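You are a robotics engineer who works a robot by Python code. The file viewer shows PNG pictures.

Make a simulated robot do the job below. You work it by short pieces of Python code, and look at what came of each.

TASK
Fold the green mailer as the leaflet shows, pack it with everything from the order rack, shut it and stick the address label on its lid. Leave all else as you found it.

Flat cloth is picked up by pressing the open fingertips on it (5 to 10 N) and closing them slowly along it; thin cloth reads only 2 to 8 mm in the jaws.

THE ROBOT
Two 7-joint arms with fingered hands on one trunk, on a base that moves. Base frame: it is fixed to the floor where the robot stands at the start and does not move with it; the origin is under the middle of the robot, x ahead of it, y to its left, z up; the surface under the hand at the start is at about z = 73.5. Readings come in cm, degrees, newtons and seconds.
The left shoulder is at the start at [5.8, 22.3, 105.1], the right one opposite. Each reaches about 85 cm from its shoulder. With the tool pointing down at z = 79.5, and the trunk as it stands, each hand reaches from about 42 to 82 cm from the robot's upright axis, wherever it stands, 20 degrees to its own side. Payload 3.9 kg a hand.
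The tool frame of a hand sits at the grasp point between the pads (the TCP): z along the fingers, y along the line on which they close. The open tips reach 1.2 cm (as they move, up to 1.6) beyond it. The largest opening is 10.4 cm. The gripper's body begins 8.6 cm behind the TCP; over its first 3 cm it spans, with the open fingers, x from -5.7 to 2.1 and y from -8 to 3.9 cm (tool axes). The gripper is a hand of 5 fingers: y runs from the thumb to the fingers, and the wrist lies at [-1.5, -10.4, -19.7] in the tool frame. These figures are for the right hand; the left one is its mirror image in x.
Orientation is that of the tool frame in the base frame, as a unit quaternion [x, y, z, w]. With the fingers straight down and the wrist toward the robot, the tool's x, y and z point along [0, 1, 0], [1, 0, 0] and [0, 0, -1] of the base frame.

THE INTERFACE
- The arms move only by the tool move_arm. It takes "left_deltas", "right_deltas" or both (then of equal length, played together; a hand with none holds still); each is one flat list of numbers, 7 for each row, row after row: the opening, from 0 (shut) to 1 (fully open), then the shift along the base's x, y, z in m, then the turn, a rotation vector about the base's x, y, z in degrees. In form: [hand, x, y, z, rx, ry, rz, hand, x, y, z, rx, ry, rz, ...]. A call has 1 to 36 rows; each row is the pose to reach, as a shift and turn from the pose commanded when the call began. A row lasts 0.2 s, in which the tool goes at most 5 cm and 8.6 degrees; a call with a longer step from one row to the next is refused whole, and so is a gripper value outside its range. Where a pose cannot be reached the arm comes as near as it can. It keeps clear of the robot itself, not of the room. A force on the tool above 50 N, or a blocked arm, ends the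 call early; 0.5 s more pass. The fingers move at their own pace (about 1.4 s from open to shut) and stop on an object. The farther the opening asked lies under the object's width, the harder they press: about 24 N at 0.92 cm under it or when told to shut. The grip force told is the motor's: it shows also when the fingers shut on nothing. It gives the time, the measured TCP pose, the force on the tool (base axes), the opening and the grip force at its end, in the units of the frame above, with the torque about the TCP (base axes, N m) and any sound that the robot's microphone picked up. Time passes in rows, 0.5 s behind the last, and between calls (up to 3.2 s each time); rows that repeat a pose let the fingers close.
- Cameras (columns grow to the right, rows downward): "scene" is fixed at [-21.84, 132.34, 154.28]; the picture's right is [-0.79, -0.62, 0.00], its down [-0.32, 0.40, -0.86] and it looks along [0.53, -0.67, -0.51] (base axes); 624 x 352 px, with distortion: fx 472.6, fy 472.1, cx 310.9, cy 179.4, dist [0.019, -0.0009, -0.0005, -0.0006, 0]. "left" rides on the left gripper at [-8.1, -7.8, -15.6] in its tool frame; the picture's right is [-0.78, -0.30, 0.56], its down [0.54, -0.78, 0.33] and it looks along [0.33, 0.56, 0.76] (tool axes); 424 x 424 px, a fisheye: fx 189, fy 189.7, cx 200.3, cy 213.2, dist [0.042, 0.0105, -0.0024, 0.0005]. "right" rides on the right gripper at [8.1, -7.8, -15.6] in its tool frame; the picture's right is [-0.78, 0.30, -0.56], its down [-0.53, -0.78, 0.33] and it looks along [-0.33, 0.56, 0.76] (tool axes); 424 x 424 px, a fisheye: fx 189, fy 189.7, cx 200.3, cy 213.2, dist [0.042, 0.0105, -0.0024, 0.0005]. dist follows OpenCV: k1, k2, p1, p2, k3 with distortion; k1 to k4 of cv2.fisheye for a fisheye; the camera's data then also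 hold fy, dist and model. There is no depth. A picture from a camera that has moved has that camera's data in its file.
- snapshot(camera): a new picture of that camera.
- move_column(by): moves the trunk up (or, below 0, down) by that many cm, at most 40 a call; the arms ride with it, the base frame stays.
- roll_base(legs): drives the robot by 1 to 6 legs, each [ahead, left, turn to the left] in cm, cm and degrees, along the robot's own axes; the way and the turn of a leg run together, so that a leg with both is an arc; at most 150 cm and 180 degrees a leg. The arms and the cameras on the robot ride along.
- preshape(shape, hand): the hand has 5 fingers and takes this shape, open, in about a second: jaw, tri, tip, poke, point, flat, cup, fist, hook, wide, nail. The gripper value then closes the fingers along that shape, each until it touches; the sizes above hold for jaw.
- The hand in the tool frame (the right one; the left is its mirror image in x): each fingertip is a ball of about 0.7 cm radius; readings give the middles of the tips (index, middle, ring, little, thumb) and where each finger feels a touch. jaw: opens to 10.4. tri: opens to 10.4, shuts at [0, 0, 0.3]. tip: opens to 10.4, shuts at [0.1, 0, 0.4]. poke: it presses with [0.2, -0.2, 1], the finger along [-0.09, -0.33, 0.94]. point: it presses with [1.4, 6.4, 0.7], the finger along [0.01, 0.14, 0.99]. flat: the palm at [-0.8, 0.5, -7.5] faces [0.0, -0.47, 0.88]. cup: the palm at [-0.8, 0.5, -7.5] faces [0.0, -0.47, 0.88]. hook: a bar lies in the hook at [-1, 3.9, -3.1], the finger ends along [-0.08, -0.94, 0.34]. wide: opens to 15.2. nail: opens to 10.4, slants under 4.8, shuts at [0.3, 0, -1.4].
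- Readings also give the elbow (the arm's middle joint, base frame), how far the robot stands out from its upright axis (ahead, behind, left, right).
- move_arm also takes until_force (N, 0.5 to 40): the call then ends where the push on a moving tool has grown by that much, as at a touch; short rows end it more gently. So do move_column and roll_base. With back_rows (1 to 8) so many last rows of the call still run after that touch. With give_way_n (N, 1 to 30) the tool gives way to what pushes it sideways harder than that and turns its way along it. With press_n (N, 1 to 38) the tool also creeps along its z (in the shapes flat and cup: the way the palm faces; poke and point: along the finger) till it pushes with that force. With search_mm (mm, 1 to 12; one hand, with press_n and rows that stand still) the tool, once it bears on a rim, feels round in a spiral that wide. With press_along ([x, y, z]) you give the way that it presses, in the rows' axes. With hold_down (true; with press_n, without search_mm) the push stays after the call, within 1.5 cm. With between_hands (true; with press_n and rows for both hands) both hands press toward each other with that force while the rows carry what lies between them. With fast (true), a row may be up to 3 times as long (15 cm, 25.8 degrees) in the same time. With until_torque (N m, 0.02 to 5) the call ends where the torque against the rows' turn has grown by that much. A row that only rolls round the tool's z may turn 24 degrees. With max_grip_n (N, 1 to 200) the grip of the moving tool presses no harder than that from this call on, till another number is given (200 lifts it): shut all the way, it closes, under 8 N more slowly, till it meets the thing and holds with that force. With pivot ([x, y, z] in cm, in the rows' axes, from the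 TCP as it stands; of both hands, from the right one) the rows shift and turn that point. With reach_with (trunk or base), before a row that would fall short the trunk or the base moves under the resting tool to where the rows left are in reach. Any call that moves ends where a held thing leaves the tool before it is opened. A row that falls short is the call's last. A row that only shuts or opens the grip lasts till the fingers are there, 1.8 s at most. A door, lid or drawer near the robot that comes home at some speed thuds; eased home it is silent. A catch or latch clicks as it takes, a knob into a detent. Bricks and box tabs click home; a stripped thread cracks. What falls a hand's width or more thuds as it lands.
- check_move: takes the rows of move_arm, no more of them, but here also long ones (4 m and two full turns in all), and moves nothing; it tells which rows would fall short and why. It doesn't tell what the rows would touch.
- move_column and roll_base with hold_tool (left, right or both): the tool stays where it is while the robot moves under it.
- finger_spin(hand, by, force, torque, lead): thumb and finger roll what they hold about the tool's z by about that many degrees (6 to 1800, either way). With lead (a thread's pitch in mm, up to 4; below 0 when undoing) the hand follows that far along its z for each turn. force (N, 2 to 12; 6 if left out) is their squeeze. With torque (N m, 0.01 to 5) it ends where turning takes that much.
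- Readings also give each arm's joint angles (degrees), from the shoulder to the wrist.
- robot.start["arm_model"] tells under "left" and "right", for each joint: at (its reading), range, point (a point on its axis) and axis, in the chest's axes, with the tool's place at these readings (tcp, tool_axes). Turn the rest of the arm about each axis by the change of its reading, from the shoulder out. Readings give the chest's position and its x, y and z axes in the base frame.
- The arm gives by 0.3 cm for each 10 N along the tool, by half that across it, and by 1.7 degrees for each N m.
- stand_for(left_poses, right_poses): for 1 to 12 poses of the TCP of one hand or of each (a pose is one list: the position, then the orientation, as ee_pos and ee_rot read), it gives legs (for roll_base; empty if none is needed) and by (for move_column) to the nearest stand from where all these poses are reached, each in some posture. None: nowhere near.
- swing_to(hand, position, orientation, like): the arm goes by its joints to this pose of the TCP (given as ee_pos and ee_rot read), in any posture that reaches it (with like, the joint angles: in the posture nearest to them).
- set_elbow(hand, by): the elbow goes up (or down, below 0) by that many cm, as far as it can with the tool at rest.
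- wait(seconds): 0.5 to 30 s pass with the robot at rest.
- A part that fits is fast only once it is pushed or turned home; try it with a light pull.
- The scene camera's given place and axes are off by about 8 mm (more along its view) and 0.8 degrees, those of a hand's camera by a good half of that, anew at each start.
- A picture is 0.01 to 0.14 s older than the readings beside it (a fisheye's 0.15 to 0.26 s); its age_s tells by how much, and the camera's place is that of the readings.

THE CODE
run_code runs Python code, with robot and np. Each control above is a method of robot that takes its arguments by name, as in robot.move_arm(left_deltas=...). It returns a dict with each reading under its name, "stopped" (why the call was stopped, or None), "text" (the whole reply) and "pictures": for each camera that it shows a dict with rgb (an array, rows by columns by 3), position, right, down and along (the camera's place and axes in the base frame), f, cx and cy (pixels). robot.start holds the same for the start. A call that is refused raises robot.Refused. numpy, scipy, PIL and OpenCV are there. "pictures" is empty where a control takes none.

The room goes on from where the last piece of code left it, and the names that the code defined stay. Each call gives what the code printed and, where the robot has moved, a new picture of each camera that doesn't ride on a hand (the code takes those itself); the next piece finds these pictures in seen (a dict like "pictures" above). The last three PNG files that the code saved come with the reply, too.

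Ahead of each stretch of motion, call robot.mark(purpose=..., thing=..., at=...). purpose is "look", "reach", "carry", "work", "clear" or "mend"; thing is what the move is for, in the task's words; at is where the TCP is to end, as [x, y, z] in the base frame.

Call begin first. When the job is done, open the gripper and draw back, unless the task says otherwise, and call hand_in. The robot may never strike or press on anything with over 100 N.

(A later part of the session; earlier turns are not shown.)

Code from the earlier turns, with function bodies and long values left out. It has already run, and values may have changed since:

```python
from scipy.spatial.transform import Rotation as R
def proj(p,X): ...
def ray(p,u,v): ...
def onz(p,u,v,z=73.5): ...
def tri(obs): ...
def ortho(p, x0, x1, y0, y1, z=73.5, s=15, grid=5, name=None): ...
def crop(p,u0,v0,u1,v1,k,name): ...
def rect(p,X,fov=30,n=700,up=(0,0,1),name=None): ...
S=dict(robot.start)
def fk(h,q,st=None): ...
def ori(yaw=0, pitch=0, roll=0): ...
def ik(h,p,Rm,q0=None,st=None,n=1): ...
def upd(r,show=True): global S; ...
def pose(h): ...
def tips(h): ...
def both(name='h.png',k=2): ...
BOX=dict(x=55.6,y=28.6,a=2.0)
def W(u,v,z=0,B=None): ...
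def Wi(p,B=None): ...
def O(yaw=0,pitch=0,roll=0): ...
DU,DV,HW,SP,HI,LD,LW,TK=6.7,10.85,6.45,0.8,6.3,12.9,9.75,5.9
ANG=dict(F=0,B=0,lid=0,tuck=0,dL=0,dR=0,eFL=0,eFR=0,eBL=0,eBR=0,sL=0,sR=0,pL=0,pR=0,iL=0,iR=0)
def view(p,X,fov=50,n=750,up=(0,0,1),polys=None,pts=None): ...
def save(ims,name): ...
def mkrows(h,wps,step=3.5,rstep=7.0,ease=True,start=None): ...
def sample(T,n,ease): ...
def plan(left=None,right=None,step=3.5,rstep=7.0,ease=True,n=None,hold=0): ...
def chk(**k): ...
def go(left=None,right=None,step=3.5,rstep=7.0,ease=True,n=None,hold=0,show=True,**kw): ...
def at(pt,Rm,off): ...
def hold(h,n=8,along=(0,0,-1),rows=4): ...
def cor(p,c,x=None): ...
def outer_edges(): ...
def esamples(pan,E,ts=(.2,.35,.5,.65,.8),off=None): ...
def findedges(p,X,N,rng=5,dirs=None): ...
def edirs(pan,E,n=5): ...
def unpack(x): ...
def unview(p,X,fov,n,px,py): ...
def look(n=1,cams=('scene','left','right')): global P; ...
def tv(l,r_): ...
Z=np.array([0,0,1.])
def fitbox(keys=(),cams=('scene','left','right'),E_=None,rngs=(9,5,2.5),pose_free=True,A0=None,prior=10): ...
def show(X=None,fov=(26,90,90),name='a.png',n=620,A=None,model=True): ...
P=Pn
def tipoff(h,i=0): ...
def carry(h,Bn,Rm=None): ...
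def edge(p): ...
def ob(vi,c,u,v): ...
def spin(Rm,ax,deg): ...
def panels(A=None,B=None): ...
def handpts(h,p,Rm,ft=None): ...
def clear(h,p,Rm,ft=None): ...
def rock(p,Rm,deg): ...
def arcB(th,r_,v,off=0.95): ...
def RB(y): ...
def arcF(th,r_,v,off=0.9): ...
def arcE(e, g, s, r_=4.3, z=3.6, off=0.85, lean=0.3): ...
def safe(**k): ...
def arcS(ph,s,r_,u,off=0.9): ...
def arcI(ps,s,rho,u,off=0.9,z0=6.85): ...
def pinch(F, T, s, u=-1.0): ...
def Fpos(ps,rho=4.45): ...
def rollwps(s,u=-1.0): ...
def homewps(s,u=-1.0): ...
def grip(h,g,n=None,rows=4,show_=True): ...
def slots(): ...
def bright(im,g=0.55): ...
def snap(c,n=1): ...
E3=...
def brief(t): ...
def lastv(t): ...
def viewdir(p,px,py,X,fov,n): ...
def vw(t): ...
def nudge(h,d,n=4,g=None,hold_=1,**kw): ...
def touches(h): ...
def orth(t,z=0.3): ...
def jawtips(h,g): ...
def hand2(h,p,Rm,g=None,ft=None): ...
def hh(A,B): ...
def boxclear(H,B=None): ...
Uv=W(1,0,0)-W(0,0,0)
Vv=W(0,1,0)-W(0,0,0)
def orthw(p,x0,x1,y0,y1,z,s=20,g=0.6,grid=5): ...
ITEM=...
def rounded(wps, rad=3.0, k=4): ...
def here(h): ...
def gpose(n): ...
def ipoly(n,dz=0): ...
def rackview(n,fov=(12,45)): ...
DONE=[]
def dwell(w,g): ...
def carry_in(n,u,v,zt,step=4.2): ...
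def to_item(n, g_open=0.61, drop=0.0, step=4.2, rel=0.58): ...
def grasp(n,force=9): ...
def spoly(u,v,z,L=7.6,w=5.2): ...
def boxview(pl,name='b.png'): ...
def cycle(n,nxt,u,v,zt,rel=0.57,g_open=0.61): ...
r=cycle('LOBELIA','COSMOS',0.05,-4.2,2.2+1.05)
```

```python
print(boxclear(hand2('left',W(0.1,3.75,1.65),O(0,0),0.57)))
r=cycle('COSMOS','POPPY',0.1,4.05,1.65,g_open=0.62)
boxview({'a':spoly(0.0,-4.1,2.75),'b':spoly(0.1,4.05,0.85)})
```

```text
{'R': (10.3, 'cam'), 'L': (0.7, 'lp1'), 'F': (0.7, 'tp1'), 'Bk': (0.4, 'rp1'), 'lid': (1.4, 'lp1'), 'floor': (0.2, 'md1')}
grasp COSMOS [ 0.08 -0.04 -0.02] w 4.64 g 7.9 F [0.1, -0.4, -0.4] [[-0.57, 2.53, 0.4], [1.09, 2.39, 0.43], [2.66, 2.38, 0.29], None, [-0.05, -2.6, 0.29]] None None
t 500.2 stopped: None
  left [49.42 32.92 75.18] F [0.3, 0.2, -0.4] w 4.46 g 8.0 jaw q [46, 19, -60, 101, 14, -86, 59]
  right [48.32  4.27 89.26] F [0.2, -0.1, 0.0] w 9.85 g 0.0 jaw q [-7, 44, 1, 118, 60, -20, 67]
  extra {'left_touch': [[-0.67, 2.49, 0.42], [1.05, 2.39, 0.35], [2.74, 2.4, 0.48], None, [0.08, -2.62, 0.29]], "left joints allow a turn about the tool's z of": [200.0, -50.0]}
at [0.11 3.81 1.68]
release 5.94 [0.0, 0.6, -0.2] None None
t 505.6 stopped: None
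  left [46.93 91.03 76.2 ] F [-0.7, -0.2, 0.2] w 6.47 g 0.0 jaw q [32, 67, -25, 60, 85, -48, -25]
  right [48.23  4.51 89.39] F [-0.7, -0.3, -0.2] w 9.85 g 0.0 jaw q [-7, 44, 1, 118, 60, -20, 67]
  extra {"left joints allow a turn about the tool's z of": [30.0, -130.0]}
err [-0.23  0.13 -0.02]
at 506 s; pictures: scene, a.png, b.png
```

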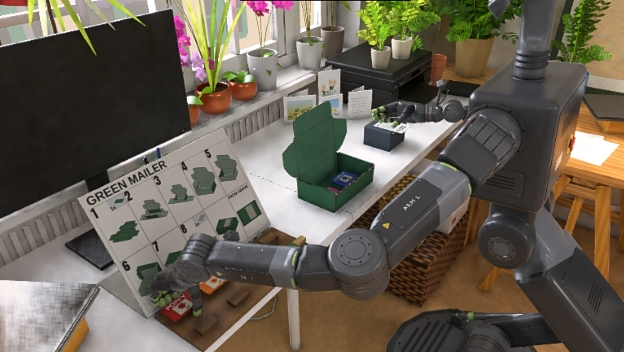

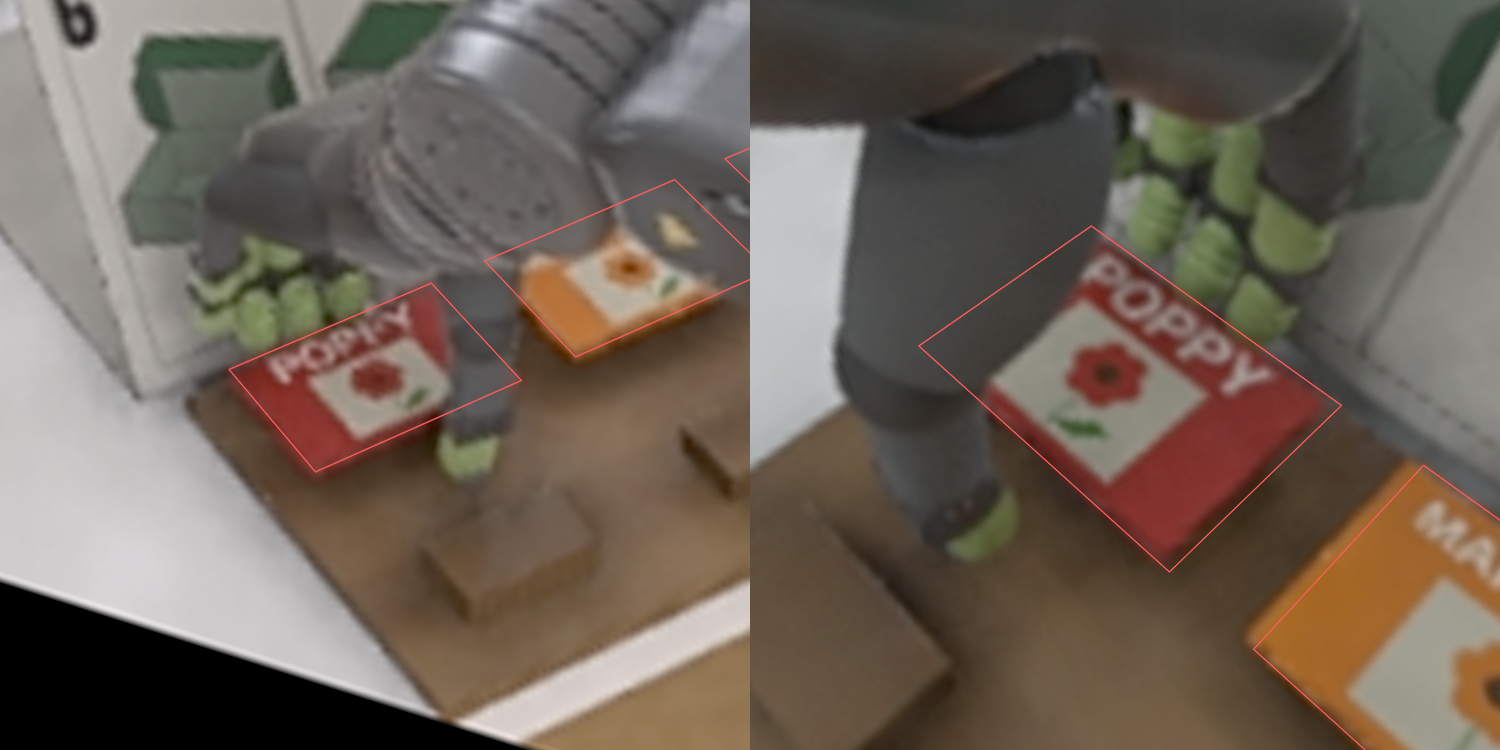

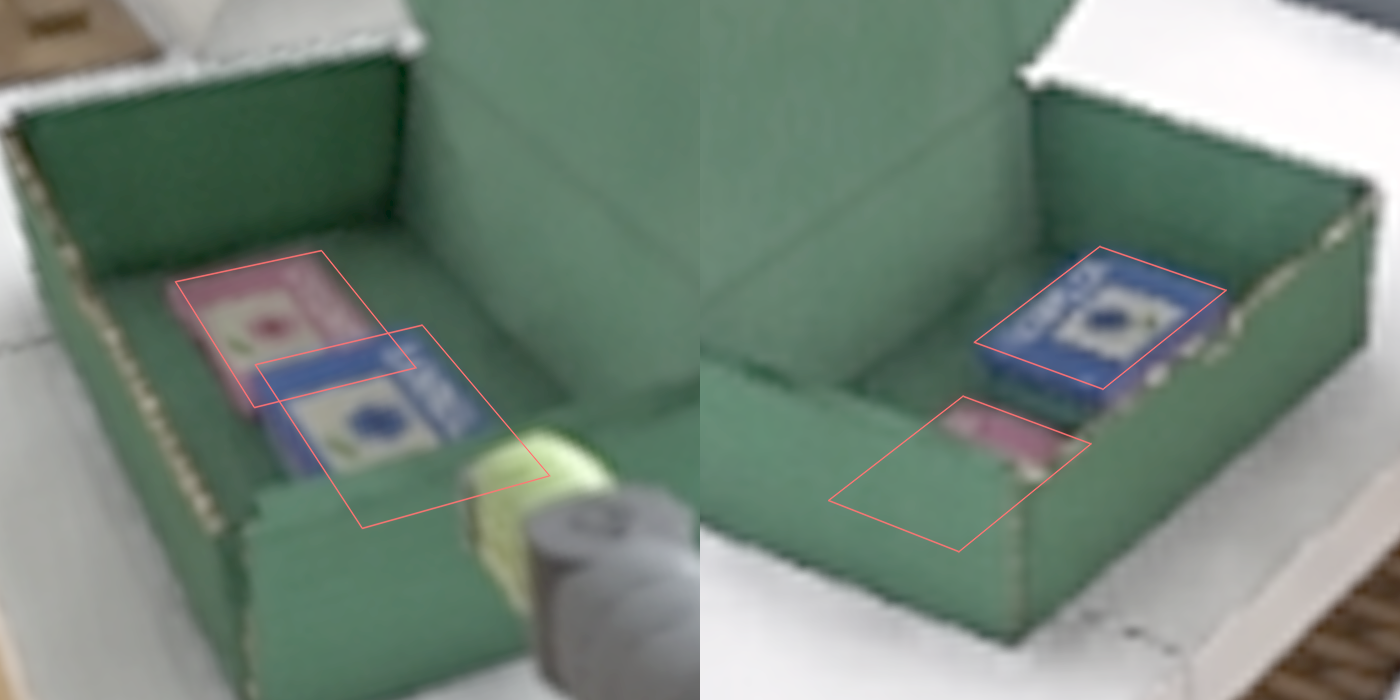

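```python
r=cycle('POPPY','MARIGOLD',0.05,3.95,1.9,g_open=0.62)
if r and not r['stopped'] and np.abs(pose('left')[0]-gpose('MARIGOLD')).max()<0.5:
    r=cycle('MARIGOLD','ZINNIA',0.05,3.95,2.45,g_open=0.62)
boxview({'a':spoly(0.0,-4.1,2.75),'b':spoly(0.05,4.2,1.95)})
```

```text
grasp POPPY [ 0.17 -0.21 -0.04] w 4.47 g 8.7 F [-0.3, 0.5, 0.9] [[-0.6, 2.51, 0.43], [1.1, 2.51, 0.4], [2.79, 2.41, 0.18], None, [0.04, -2.67, 0.27]] None None
t 512.6 stopped: None
  left [49.37 32.64 75.41] F [0.4, -0.1, 1.1] w 4.48 g 8.0 jaw q [47, 19, -61, 101, 13, -86, 60]
  right [48.24  4.25 89.45] F [0.1, -0.5, 0.1] w 9.85 g 0.0 jaw q [-7, 44, 1, 118, 60, -20, 67]
  extra {'left_touch': [[-0.56, 2.45, 0.43], [1.11, 2.37, 0.45], [2.55, 2.27, 0.53], None, [0.04, -2.59, 0.39]], "left joints allow a turn about the tool's z of": [210.0, -50.0]}
at [0.06 3.53 1.91]
release 5.89 [-0.2, 0.4, 0.0] None None
t 518.1 stopped: None
  left [47.28 81.36 76.39] F [0.7, -1.4, 0.4] w 6.36 g 0.0 jaw q [26, 70, -30, 82, 71, -44, 2]
  right [48.27  4.61 89.37] F [0.5, 0.4, 0.2] w 9.85 g 0.0 jaw q [-7, 44, 1, 118, 60, -20, 67]
  extra {"left joints allow a turn about the tool's z of": [70.0, -160.0]}
err [-0.18  0.11  0.17]
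grasp MARIGOLD [ 0.13 -0.01 -0.22] w 4.5 g 8.0 F [0.5, -0.5, 0.1] [[-0.68, 2.41, 0.41], [1.11, 2.4, 0.39], [2.74, 2.34, -0.01], None, [-0.13, -2.68, 0.32]] None None
t 523.9 stopped: None
  left [49.19 32.81 75.96] F [0.3, -0.2, -0.2] w 4.47 g 8.0 jaw q [47, 19, -60, 102, 14, -87, 59]
  right [48.21  4.35 89.34] F [-0.1, -0.2, -0.2] w 9.85 g 0.1 jaw q [-7, 44, 1, 118, 60, -20, 67]
  extra {'left_touch': [[-0.48, 2.57, 0.43], [1.06, 2.44, 0.46], [2.7, 2.28, 0.09], None, [-0.02, -2.69, 0.33]], "left joints allow a turn about the tool's z of": [210.0, -50.0]}
at [-0.12  3.7   2.46]
release 5.99 [-0.2, 0.0, -0.2] None None
t 529.2 stopped: None
  left [47.84 71.47 76.21] F [-0.4, -0.4, -1.2] w 6.52 g 0.0 jaw q [28, 67, -33, 96, 53, -50, 25]
  right [48.35  4.42 89.33] F [0.1, -0.4, 0.6] w 9.85 g 0.2 jaw q [-7, 44, 1, 118, 60, -20, 67]
  extra {"left joints allow a turn about the tool's z of": [160.0, -170.0]}
err [ 0.08 -0.13 -0.02]
at 529 s; pictures: scene, a.png, b.png
```

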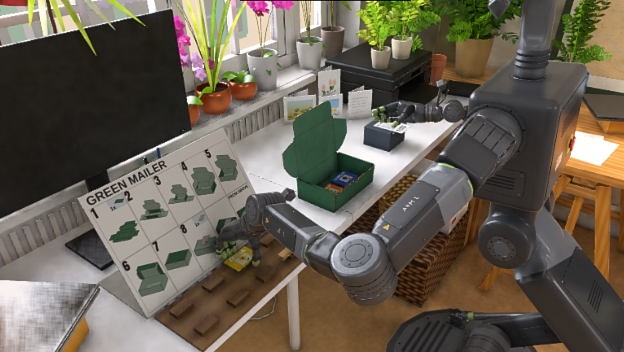

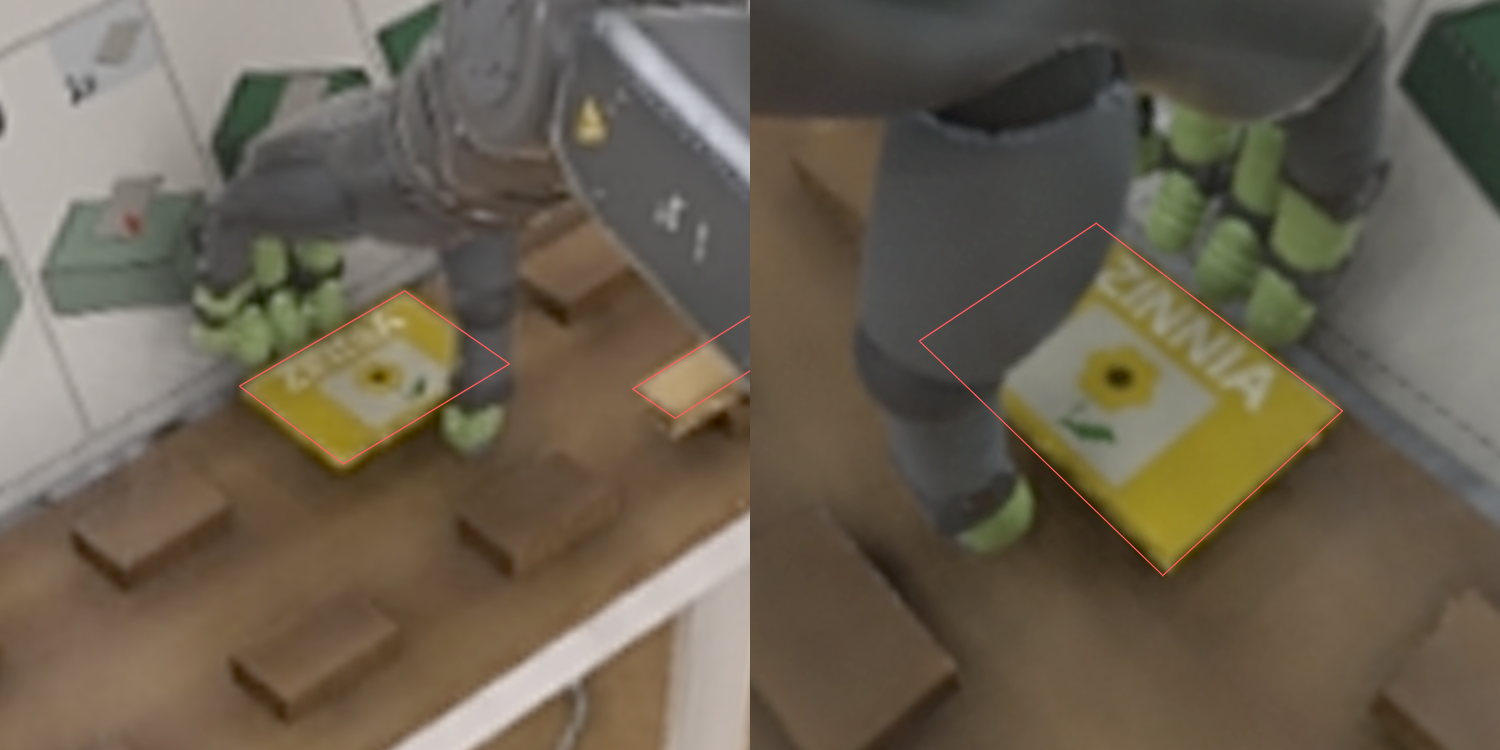

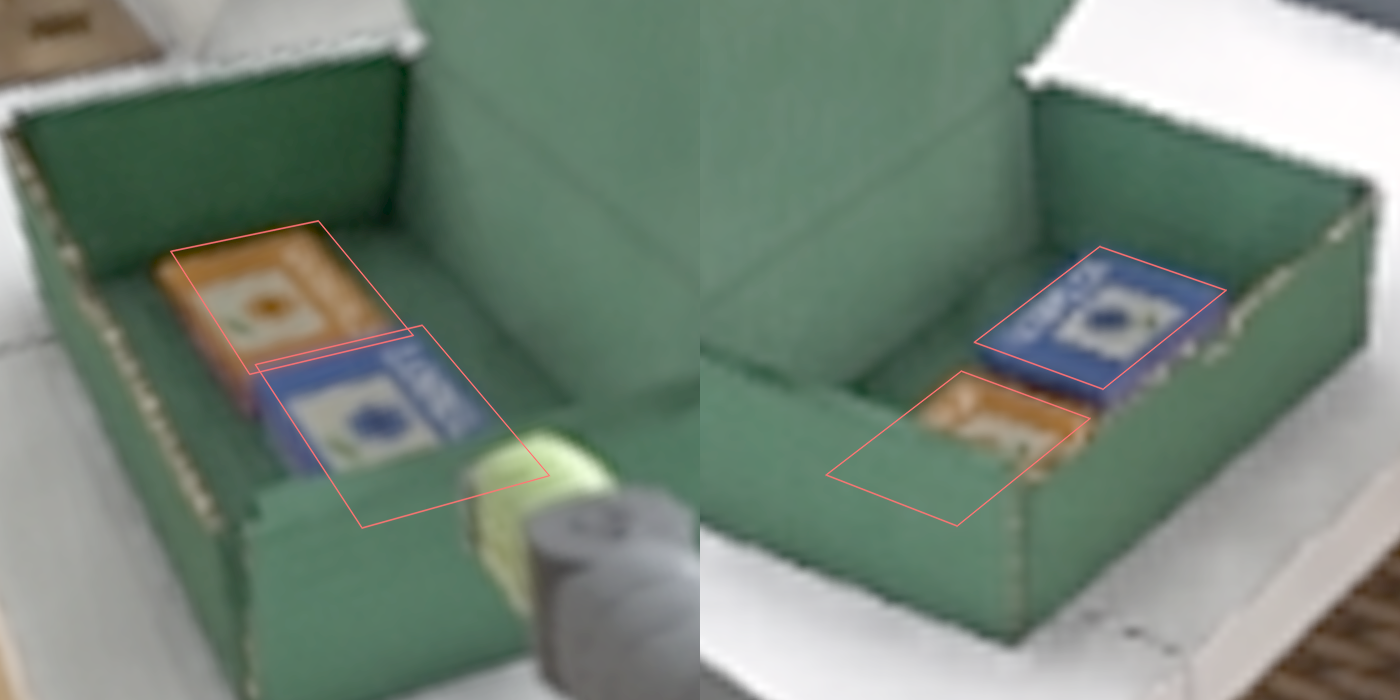

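```python
ITEM['sticks']=(40.15,61.4,76.9,0.45,2.0)
r=cycle('ZINNIA','sticks',0.05,4.05,3.0,g_open=0.35)
print(r.get('left_touch'))
boxview({'a':spoly(0.0,-4.2,2.7),'b':spoly(0.0,4.1,2.5)})
```

```text
grasp ZINNIA [-0.02  0.07 -0.11] w 4.62 g 7.9 F [0.4, 0.3, 1.2] [[-0.57, 2.49, 0.37], [1.15, 2.46, 0.32], [2.82, 2.36, 0.16], None, [-0.01, -2.64, 0.31]] None None
t 534.4 stopped: None
  left [49.43 32.92 76.63] F [0.6, -0.6, 0.3] w 4.54 g 7.6 jaw q [48, 19, -60, 102, 15, -88, 59]
  right [48.27  4.34 89.35] F [-1.0, -0.1, 0.4] w 9.85 g 0.1 jaw q [-7, 44, 1, 118, 60, -20, 67]
  extra {'left_touch': [[-0.53, 2.5, 0.41], [1.17, 2.4, 0.43], [2.75, 2.43, 0.22], None, [-0.01, -2.64, 0.26]], "left joints allow a turn about the tool's z of": [210.0, -50.0]}
at [0.12 3.81 3.13]
release 5.86 [0.3, 0.0, -1.0] None None
t 539.1 stopped: None
  left [40.27 60.85 77.21] F [0.0, 0.5, 0.6] w 3.83 g 0.0 jaw q [20, 70, -35, 123, 35, -59, 52]
  right [48.21  4.38 89.36] F [-0.2, -0.2, -0.1] w 9.85 g 0.2 jaw q [-7, 44, 1, 118, 60, -20, 67]
  extra {"left joints allow a turn about the tool's z of": [210.0, -120.0]}
err [ 0.11 -0.25  0.23]
None
at 539 s; pictures: scene, a.png, b.png
```

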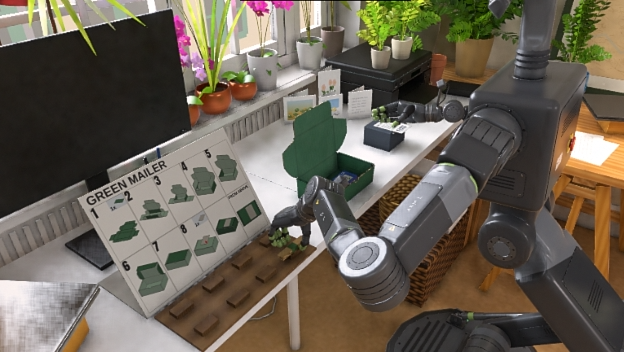

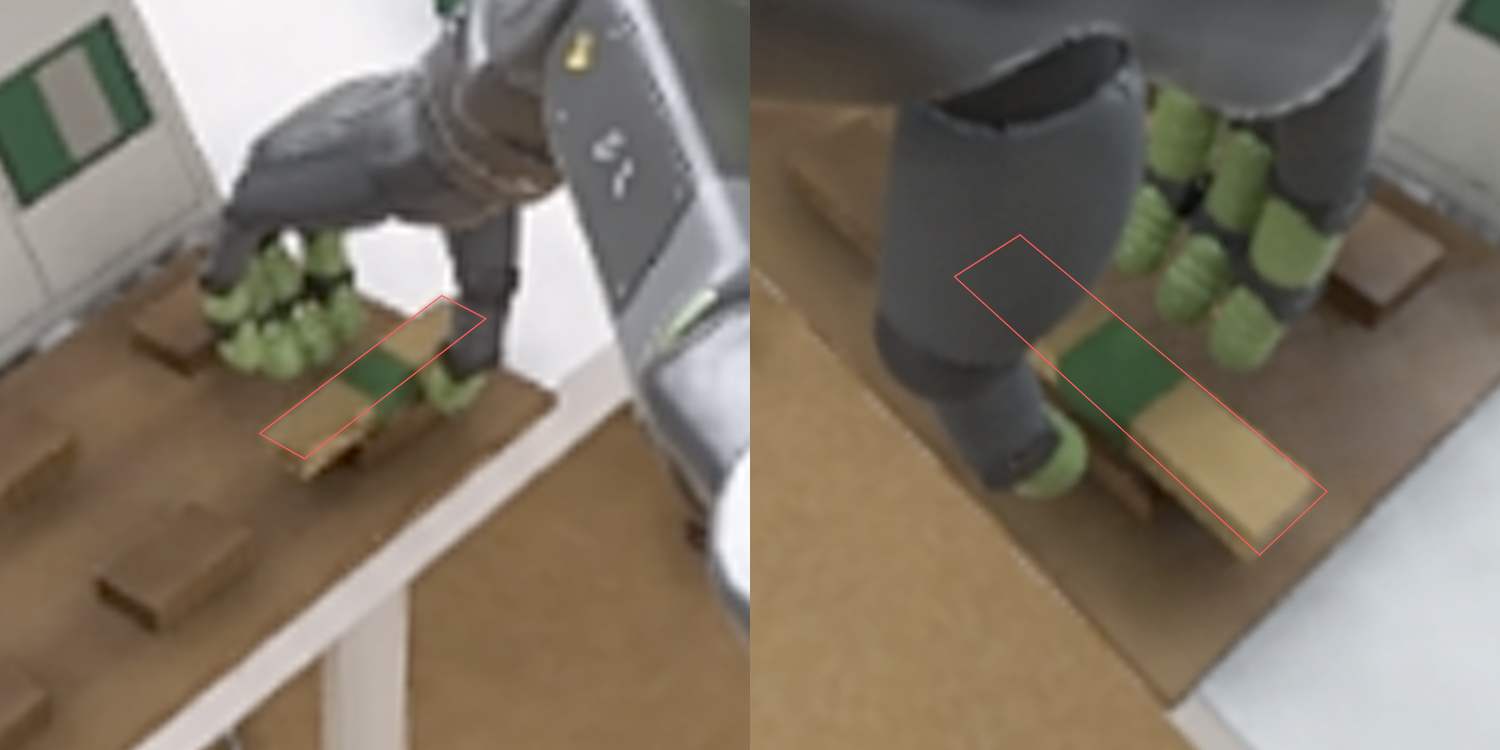

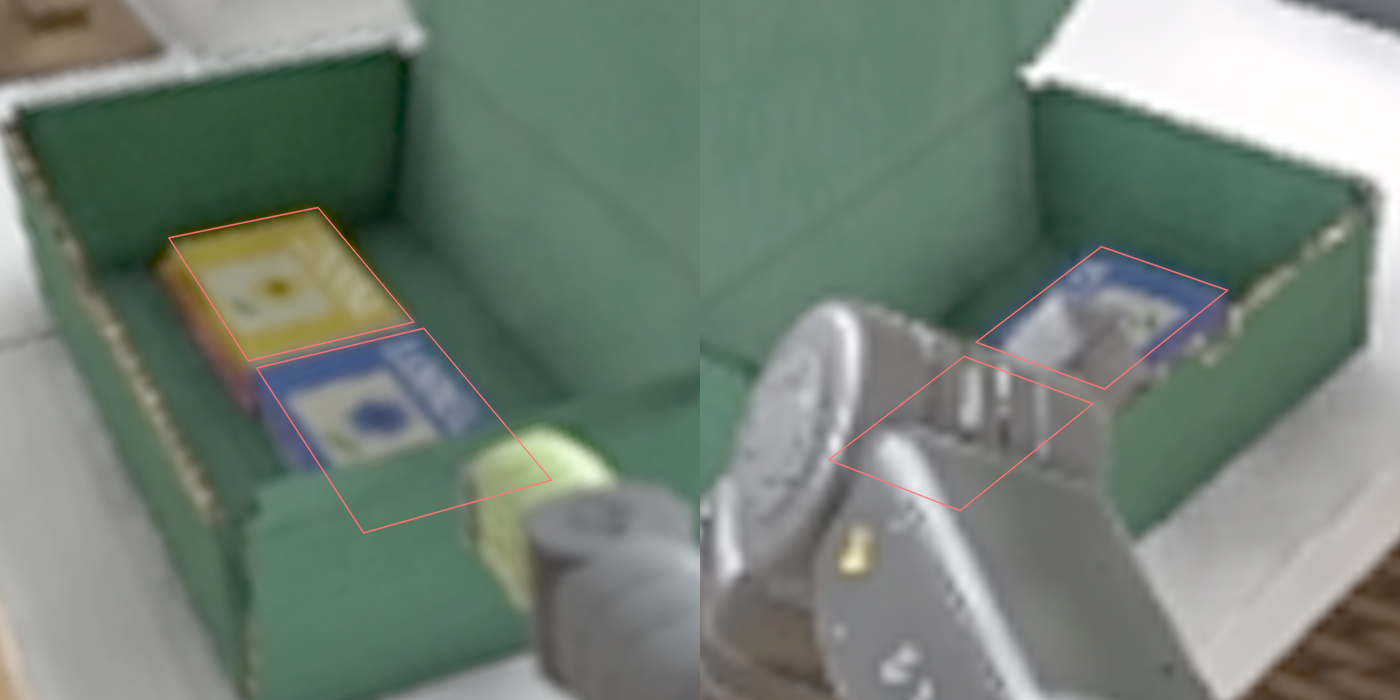

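```python
ITEM['sticks']=(40.15,61.4,76.9,0.7,2.0)
r=grasp('sticks',9)
t=r.get('left_touch') or [None]*5
if 1.2<r['left_width']<2.5 and t[4] and (t[0] or t[1]):
    zt=2.7+1.3+0.15+(pose('left')[0][2]-76.9)
    r=carry_in('bundle of sticks',0.1,-0.8,zt); print(np.round(Wi(pose('left')[0]),2))
    look(3); save([bright(view(P['left'],W(0,0,3),70,750),0.55),bright(view(P['right'],W(0,-1,4),30,750),0.55)],'a.png')
    save([view(P['scene'],np.array([46,77,76.]),26,800)],'b.png')
```

```text
grasp sticks [-0.04 -0.08 -0.02] w 1.63 g 8.7 F [-0.2, 0.2, 0.5] [[-0.58, 0.86, 0.44], [0.96, 0.59, 0.29], [2.65, 0.39, 0.09], None, [0.0, -0.99, 0.22]] None None
t 545.3 stopped: None
  left [49.66 28.13 77.34] F [0.0, -0.6, 1.7] w 1.42 g 8.9 jaw q [50, 12, -62, 98, 13, -90, 62]
  right [48.35  4.35 89.33] F [-0.5, -0.7, 0.2] w 9.85 g 0.1 jaw q [-7, 44, 1, 118, 60, -20, 67]
  extra {'left_touch': [[-0.69, 0.79, 0.39], [1.02, 0.62, 0.25], [2.75, 0.52, 0.17], None, [0.02, -1.15, 0.24]], "left joints allow a turn about the tool's z of": [160.0, -50.0]}
[ 0.3  -0.99  3.84]
at 545 s; pictures: scene, a.png, b.png
```

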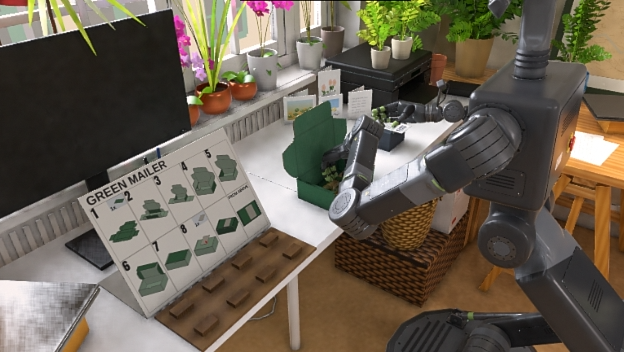

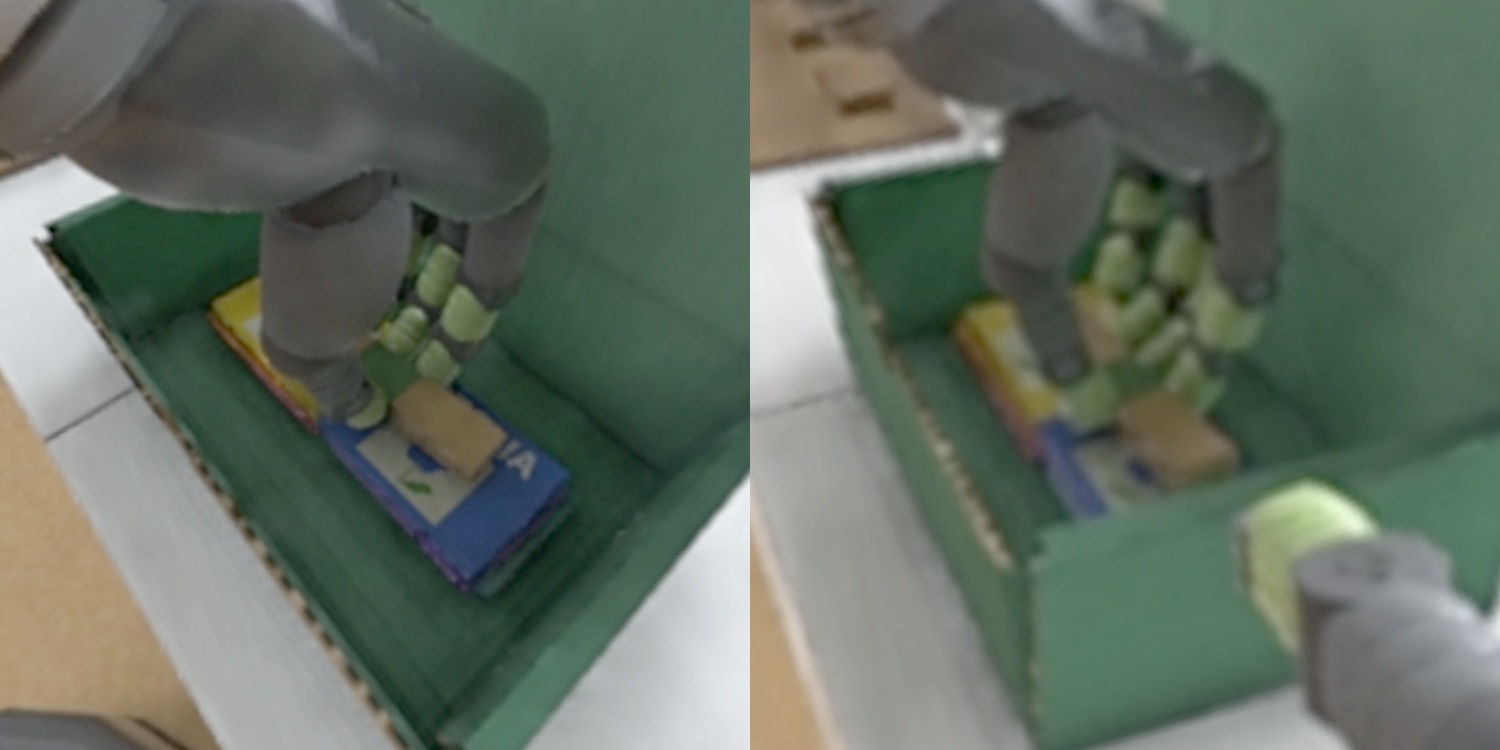

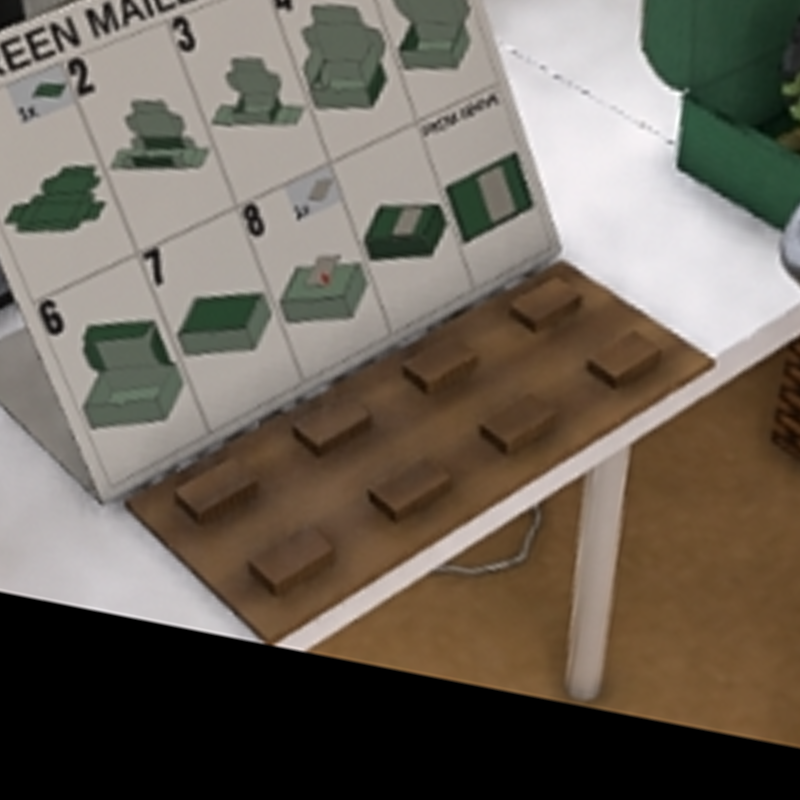

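```python
def lidframe(th=None,B=None):
    # hinge point (u,z), direction along the lid, normal toward the lid's outside; th: lid's angle from closed
    B=ANG['B'] if B is None else B; th=(180-B-ANG['lid']) if th is None else th
    b=np.radians(B); h=np.array([DU+HW*np.cos(b),0.25+HW*np.sin(b)]); t=np.radians(th)
    return h,np.array([-np.cos(t),np.sin(t)]),np.array([np.sin(t),np.cos(t)])
def L(s,v,n=0,th=None,B=None):
    h,d,nn=lidframe(th,B); q=h+d*s+nn*n; return W(q[0],v,q[1])
ANG.update(B=83.1,lid=0)
print(np.round(Wi(L(12.9,0)),2),np.round(Wi(L(18.8,0)),2))
for h,v in (('left',-3.5),('right',3.5)):
    for yaw in (0,):
      for pit in (-7,0,8):
        Rm=O(yaw,pit); p=L(12.9,v)-0.3*Rm[:,2]; q,e=ik(h,p,Rm,q0=None if h=='left' else [50,12,-62,98,13,-90,62]); print(h,pit,np.round(p,1),np.round(q),round(e,2))
def flappt(d,rho,s,side,off=0.85):
    # tip centre on the outside of the dust flap folded by d
    t=np.radians(d); vv=LW+rho*np.cos(t)+off*np.sin(t); nn=-rho*np.sin(t)+off*np.cos(t)
    return L(s,side*vv,nn)
RW=O(-28,0,80)
for d in (0,45,90,130):
    it=jawtips('right',1.0)[1]; p=at(flappt(d,4.3,8.0,-1),RW,it); q,e=ik('right',p,RW); print(d,np.round(Wi(p),1),np.round(q),round(e,2))
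print(S['trunk travel left (down, up)'],S['chest position'])
```

```text
[ 9.02 -0.   19.46] [ 9.73 -0.   25.32]
left -7 [58.4 25.7 93.3] [ 74.  -1. -50.  72.  29. -98.  47.] 0.0
left 0 [58.4 25.7 93.3] [ 71.   2. -53.  79.  25. -96.  51.] 0.0
left 8 [58.4 25.7 93.3] [ 69.   4. -56.  87.  18. -93.  54.] 0.0
right -7 [58.4 32.7 93.3] [ 74.  -2. -51.  71.  28. -99.  49.] 0.0
right 0 [58.3 32.7 93.3] [ 72.   0. -53.  78.  23. -97.  53.] 0.0
right 8 [58.3 32.7 93.3] [ 69.   3. -56.  85.  17. -95.  56.] 0.0
0 [  4.  -11.5  15.6] [  9.  14.  -9. 114.  31. -33.  70.] 0.0
45 [  0.7 -10.8  16. ] [  3.  13.  -8. 120.  29. -35.  70.] 0.0
90 [-1.1 -8.  16.3] [  1.   7. -10. 123.  23. -37.  70.] 0.0
130 [-0.7 -5.  16.2] [  2.   2. -12. 122.  18. -38.  69.] 0.0
[-23.8, 15.4] [-0.91, 27.24, 112.33]
at 545 s; pictures: none, as the robot has not moved
```

```python
DONE+=['ZINNIA','sticks']
def lean(Rm,deg=None): return R.from_rotvec(Vv*np.radians(90-ANG['B']-ANG['lid'] if deg is None else deg)).as_matrix()@Rm
def toppinch(v):
    Rm=O(0,-3); return L(12.3,v)-0.3*Rm[:,2],Rm
def flapwp(h,d,rho=4.3,g=0.75,off=0.85,s=8.3):
    side=-1 if h=='right' else 1; Rm=lean(O(28*side,0,-82*side)); it=jawtips(h,g)[1]
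    return (at(flappt(d,rho,s,side,off),Rm,it),Rm,g)
robot.mark(purpose='clear',thing='bundle of sticks set in the green mailer',at=[float(x) for x in pose('left')[0]+6*Z])
r=grip('left',0.3,rows=1,show_=False); print(r['left_width'],r.get('heard'))
pt,Rt=toppinch(-2.5); p0,Rm,g0=here('left')
wl=rounded([(p0,Rm,g0),(W(0.5,-1.2,12),O(0,0),0.35),(W(2.5,-2,28.3),O(0,0),0.4),(L(21.8,-2.5),Rt,0.4),(L(15,-2.5),Rt,0.35)],[3,4,2.5])+[(pt,Rt,0.25)]
wr=[(flapwp('right',5,8.0,off=2.2)),flapwp('right',8,4.6,off=1.8)]
for w in wl[::3]+wl[-1:]: print(np.round(Wi(w[0]),1),boxclear(hand2('left',*w))['lid'],hh(hand2('left',*w),hand2('right',*wr[-1])))
print([np.round(Wi(w[0]),1) for w in wr])
for d in (0,60,128): print(hh(hand2('left',pt,Rt,0),hand2('right',*flapwp('right',d))))
robot.mark(purpose='reach',thing="mailer's lid, to hold it for folding the right dust flap",at=[float(x) for x in pt])
r=safe(left=wl,right=wr,step=3.5,hold=1)
if r:
    look(3); show(L(10,-5),fov=(18,75,60))
```

```text
2.98 None
[ 0.4 -1.1  9. ] (1.4, 'rp1') (6.1, 'ip0', 'td1')
[ 0.7 -1.3 13.5] (1.1, 'rp1') (6.7, 'ip0.66', 'td1')
[ 2.5 -1.9 26.1] (1.2, 'md0.66') (10.9, 'id1', 'td1')
[ 6.3 -2.2 28.3] (1.6, 'md1') (12.5, 'td1', 'td1')
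[ 9.4 -2.5 27.7] (1.5, 'td1') (12.7, 'td1', 'td1')
[ 9.3 -2.5 21.5] (-0.2, 'td1') (8.9, 'td1', 'td1')
[ 9.  -2.5 19.2] (-0.4, 'td1') (8.1, 'td0.66', 'td1')
[array([  5.9, -16. ,  16.4]), array([  5.6, -12.6,  16.4])]
(8.4, 'td0.66', 'td1')
(9.0, 'id1', 'id1')
(5.0, 'td1', 'id1')
t 550.4 stopped: None
  left [57.87 26.82 92.94] F [0.2, 0.3, 0.1] w 2.54 g 0.0 jaw q [86, 10, -74, 80, 47, -88, 63]
  right [54.98 16.62 90.08] F [0.4, -0.2, 0.5] w 7.88 g 0.0 jaw q [13, 18, -9, 114, 32, -41, 78]
  extra {"left joints allow a turn about the tool's z of": [110.0, -80.0], "right joints allow a turn about the tool's z of": [130.0, -340.0]}
at 550 s; pictures: scene, a.png
```

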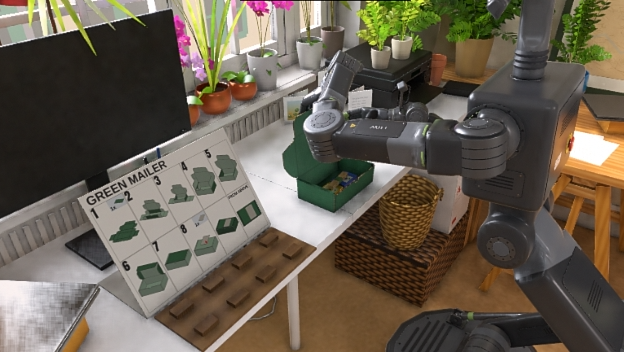

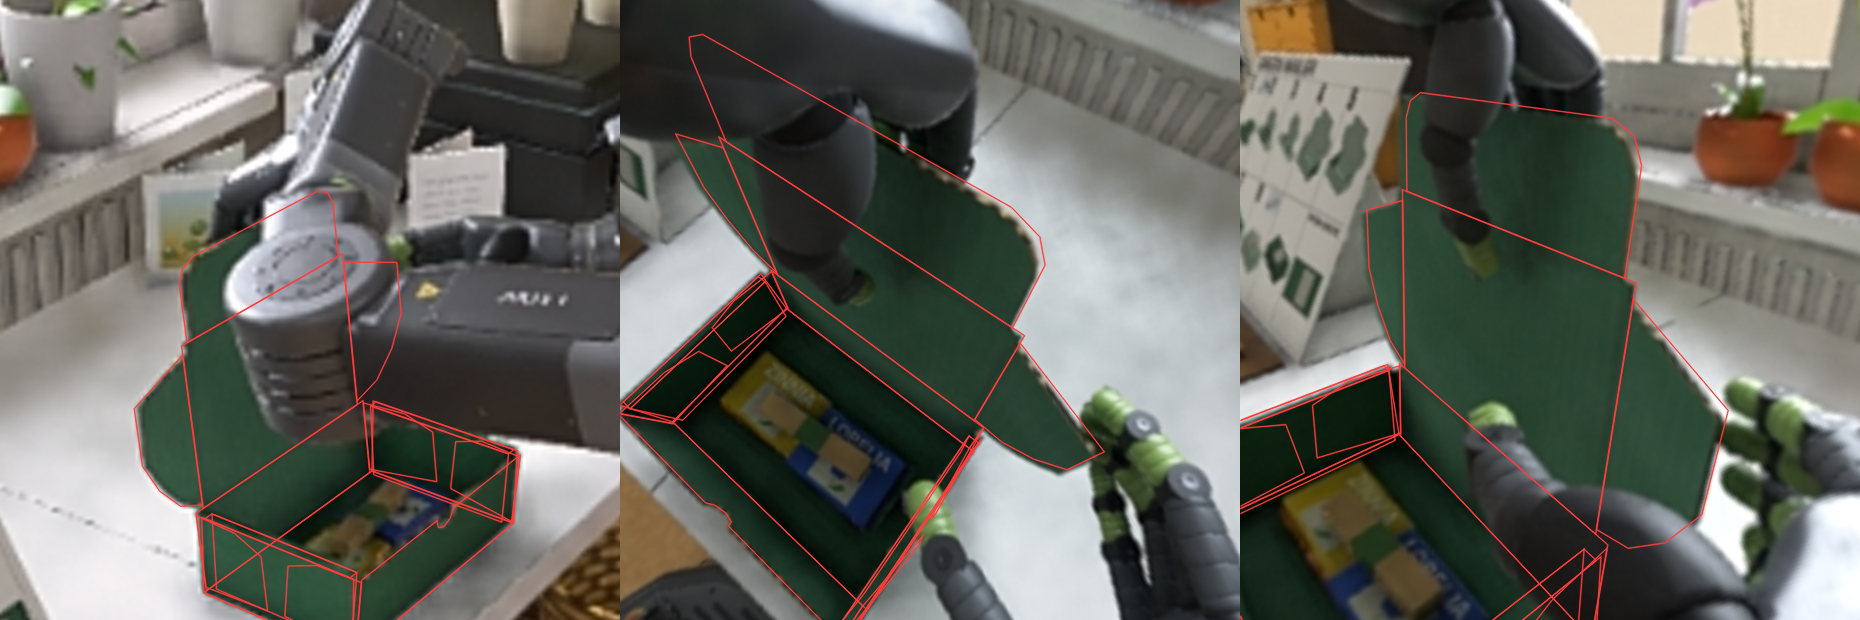

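```python
r=safe(left=[(pt,Rt,0.12),(pt,Rt,0.0)],n=3,hold=2,max_grip_n=28)
print(touches('left'))
r=hold('left',n=11,rows=4); print(touches('left'))
look(3); A,B=fitbox(['B','lid','dR'],E_=E3,rngs=(5,3,2)); print(A['B'],A['lid'],A['dR'],B)
save([bright(view(P['left'],L(8,-6),70,700,polys=panels(A,B)),0.6),bright(view(P['right'],L(8,-6),55,700,polys=panels(A,B)),0.6)],'a.png')
```

```text
t 552.4 stopped: None
  left [58.54 26.71 92.37] F [-0.7, 0.7, -0.8] w 0.0 g 24.3 jaw q [85, 9, -74, 78, 47, -87, 62]
  right [54.99 16.63 90.08] F [1.1, 0.0, -1.1] w 7.88 g 0.1 jaw q [13, 18, -9, 114, 32, -41, 78]
  extra {'left_mean force': [-0.16, -0.23, 0.21], 'left_touch': [[-0.6, 0.11, 0.32], [1.0, -0.03, 0.29], [2.68, -0.18, -0.07], None, [0.0, -0.18, 0.26]], 'right_mean force': [-0.11, -0.35, 0.11], "left joints allow a turn about the tool's z of": [100.0, -70.0]}
[array([ 9.25, -3.1 , 18.54]), array([ 9.12, -1.5 , 18.58]), array([ 8.99,  0.18, 18.95]), None, array([ 8.97, -2.5 , 18.62])]
t 553.5 stopped: None
  left [58.55 26.59 92.36] F [1.5, 0.0, 11.7] w 0.0 g 23.5 jaw q [85, 9, -74, 78, 46, -86, 62]
  right [54.82 16.73 90.14] F [1.4, -0.5, -0.4] w 7.9 g 0.1 jaw q [13, 18, -9, 114, 32, -41, 78]
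  extra {'left_mean force': [0.37, 0.75, 8.4], 'left_still pressing with': 11, 'left_touch': [[-0.5, 0.15, 0.3], [0.96, -0.01, 0.24], [2.68, -0.15, 0.0], None, [0.03, -0.23, 0.28]], 'right_mean force': [0.36, 0.14, -0.11], "left joints allow a turn about the tool's z of": [100.0, -70.0]}
[array([ 9.31, -3.13, 18.55]), array([ 9.16, -1.66, 18.62]), array([ 9.04,  0.06, 18.86]), None, array([ 8.93, -2.59, 18.59])]
fit [49.31 28.22  6.18 83.8  -0.95 14.47] [('scene', 30), ('left', 30), ('right', 24)] rms 0.75
83.80229829531102 -0.9490695283346101 14.469144093318418 {'x': np.float64(49.30725433680435), 'y': np.float64(28.22415622351234), 'a': np.float64(6.175094200119484), 'z': 0.25}
at 554 s; pictures: scene, a.png
```

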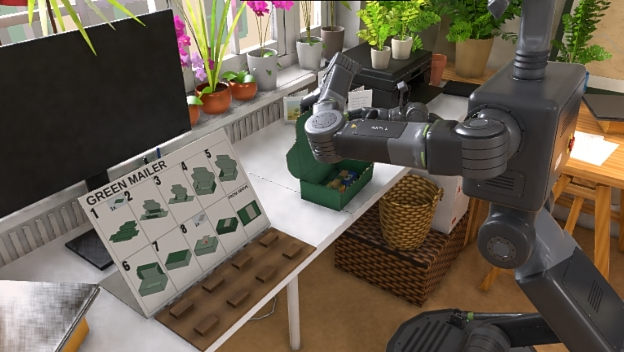

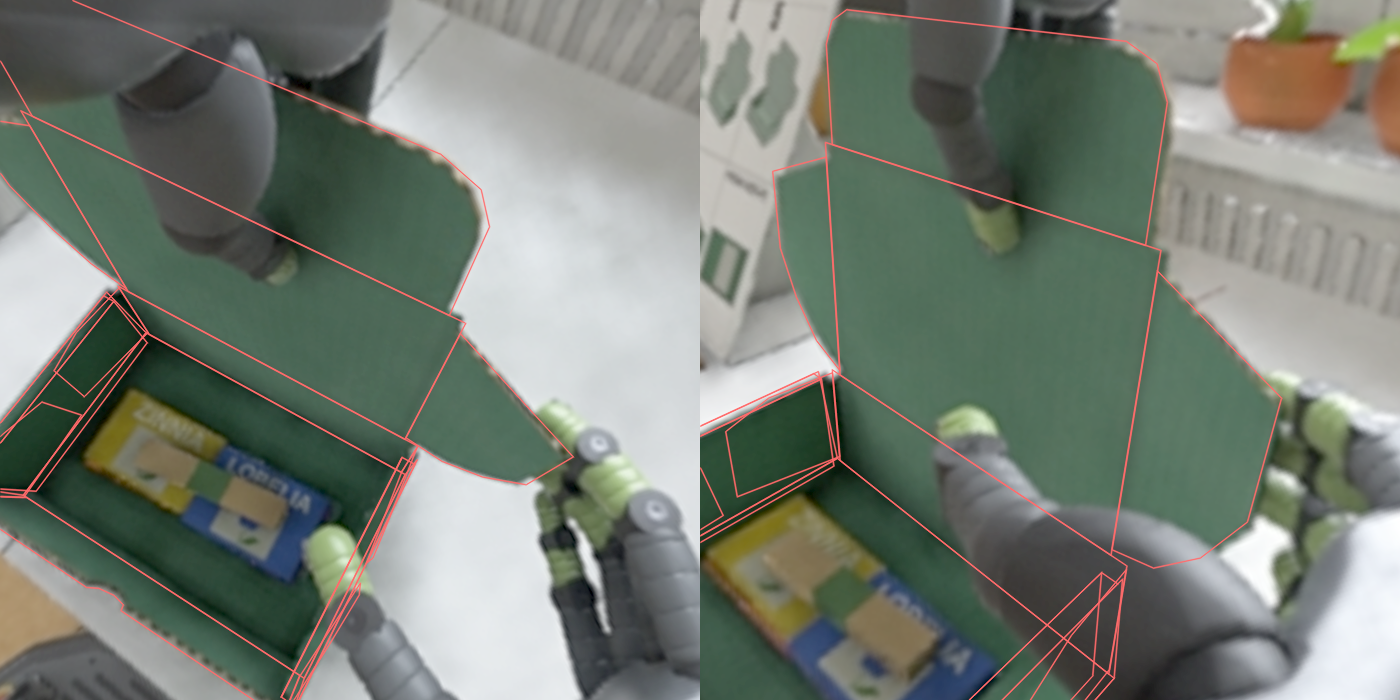

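```python
def setbox(B,A=None,keys=()):
    global Uv,Vv
    BOX.update(B); Uv=W(1,0,0)-W(0,0,0); Vv=W(0,1,0)-W(0,0,0)
    for k in keys: ANG[k]=float(A[k])
setbox(B,A,('B','lid','dR'))
wr=[flapwp('right',d,4.1) for d in (18,32,46,60,74,88,102,115,128)]
print(np.round(Wi(pose('right')[0]),1),np.round(Wi(wr[0][0]),1), hh(hand2('left',*pose('left'),0),hand2('right',*wr[-1])))
robot.mark(purpose='work',thing='fold the right dust flap of the lid',at=[float(x) for x in wr[-1][0]])
r=safe(right=wr,step=1.0,hold=6,until_force=10); print(touches('right'))
look(3); A,B=fitbox(['B','lid','dR'],E_=E3,A0=dict(ANG,dR=122),rngs=(5,3,2)); print(A['B'],A['lid'],A['dR'],B)
save([bright(view(P['left'],L(8,-6),70,700,polys=panels(A,B)),0.6),bright(view(P['right'],L(8,-6),65,700,polys=panels(A,B)),0.6)],'a.png')
```

```text
[  4.2 -12.   16.6] [  4.  -12.   16.6] (4.9, 'td1', 'id1')
t 558.7 stopped: None
  left [58.71 26.66 92.23] F [2.2, 2.0, 9.9] w 0.0 g 24.6 jaw q [85, 9, -74, 78, 46, -86, 62]
  right [50.74 22.12 90.55] F [-0.2, -1.8, 0.2] w 7.76 g 0.0 jaw q [11, 14, -13, 120, 28, -45, 79]
  extra {'left_mean force': [1.75, 1.25, 11.2], 'left_still pressing with': 11, 'left_touch': [[-0.71, 0.04, 0.41], [1.13, -0.04, 0.29], [2.73, -0.26, 0.01], None, [0.15, -0.19, 0.18]], 'right_mean force': [-0.47, -2.39, -0.52], 'right_touch': [[1.04, 4.97, 1.04], None, None, None, None], "right joints allow a turn about the tool's z of": [120.0, -340.0]}
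[array([ 5.77, -7.54, 17.3 ]), None, None, None, None]
fit [ 49.77  28.37   6.44  87.89  -5.31 114.11] [('scene', 30), ('left', 19), ('right', 16)] rms 0.73
87.88584980805916 -5.308983292462564 114.11481561006234 {'x': np.float64(49.76507862276765), 'y': np.float64(28.365445615191124), 'a': np.float64(6.441189407889368), 'z': 0.25}
at 559 s; pictures: scene, a.png
```

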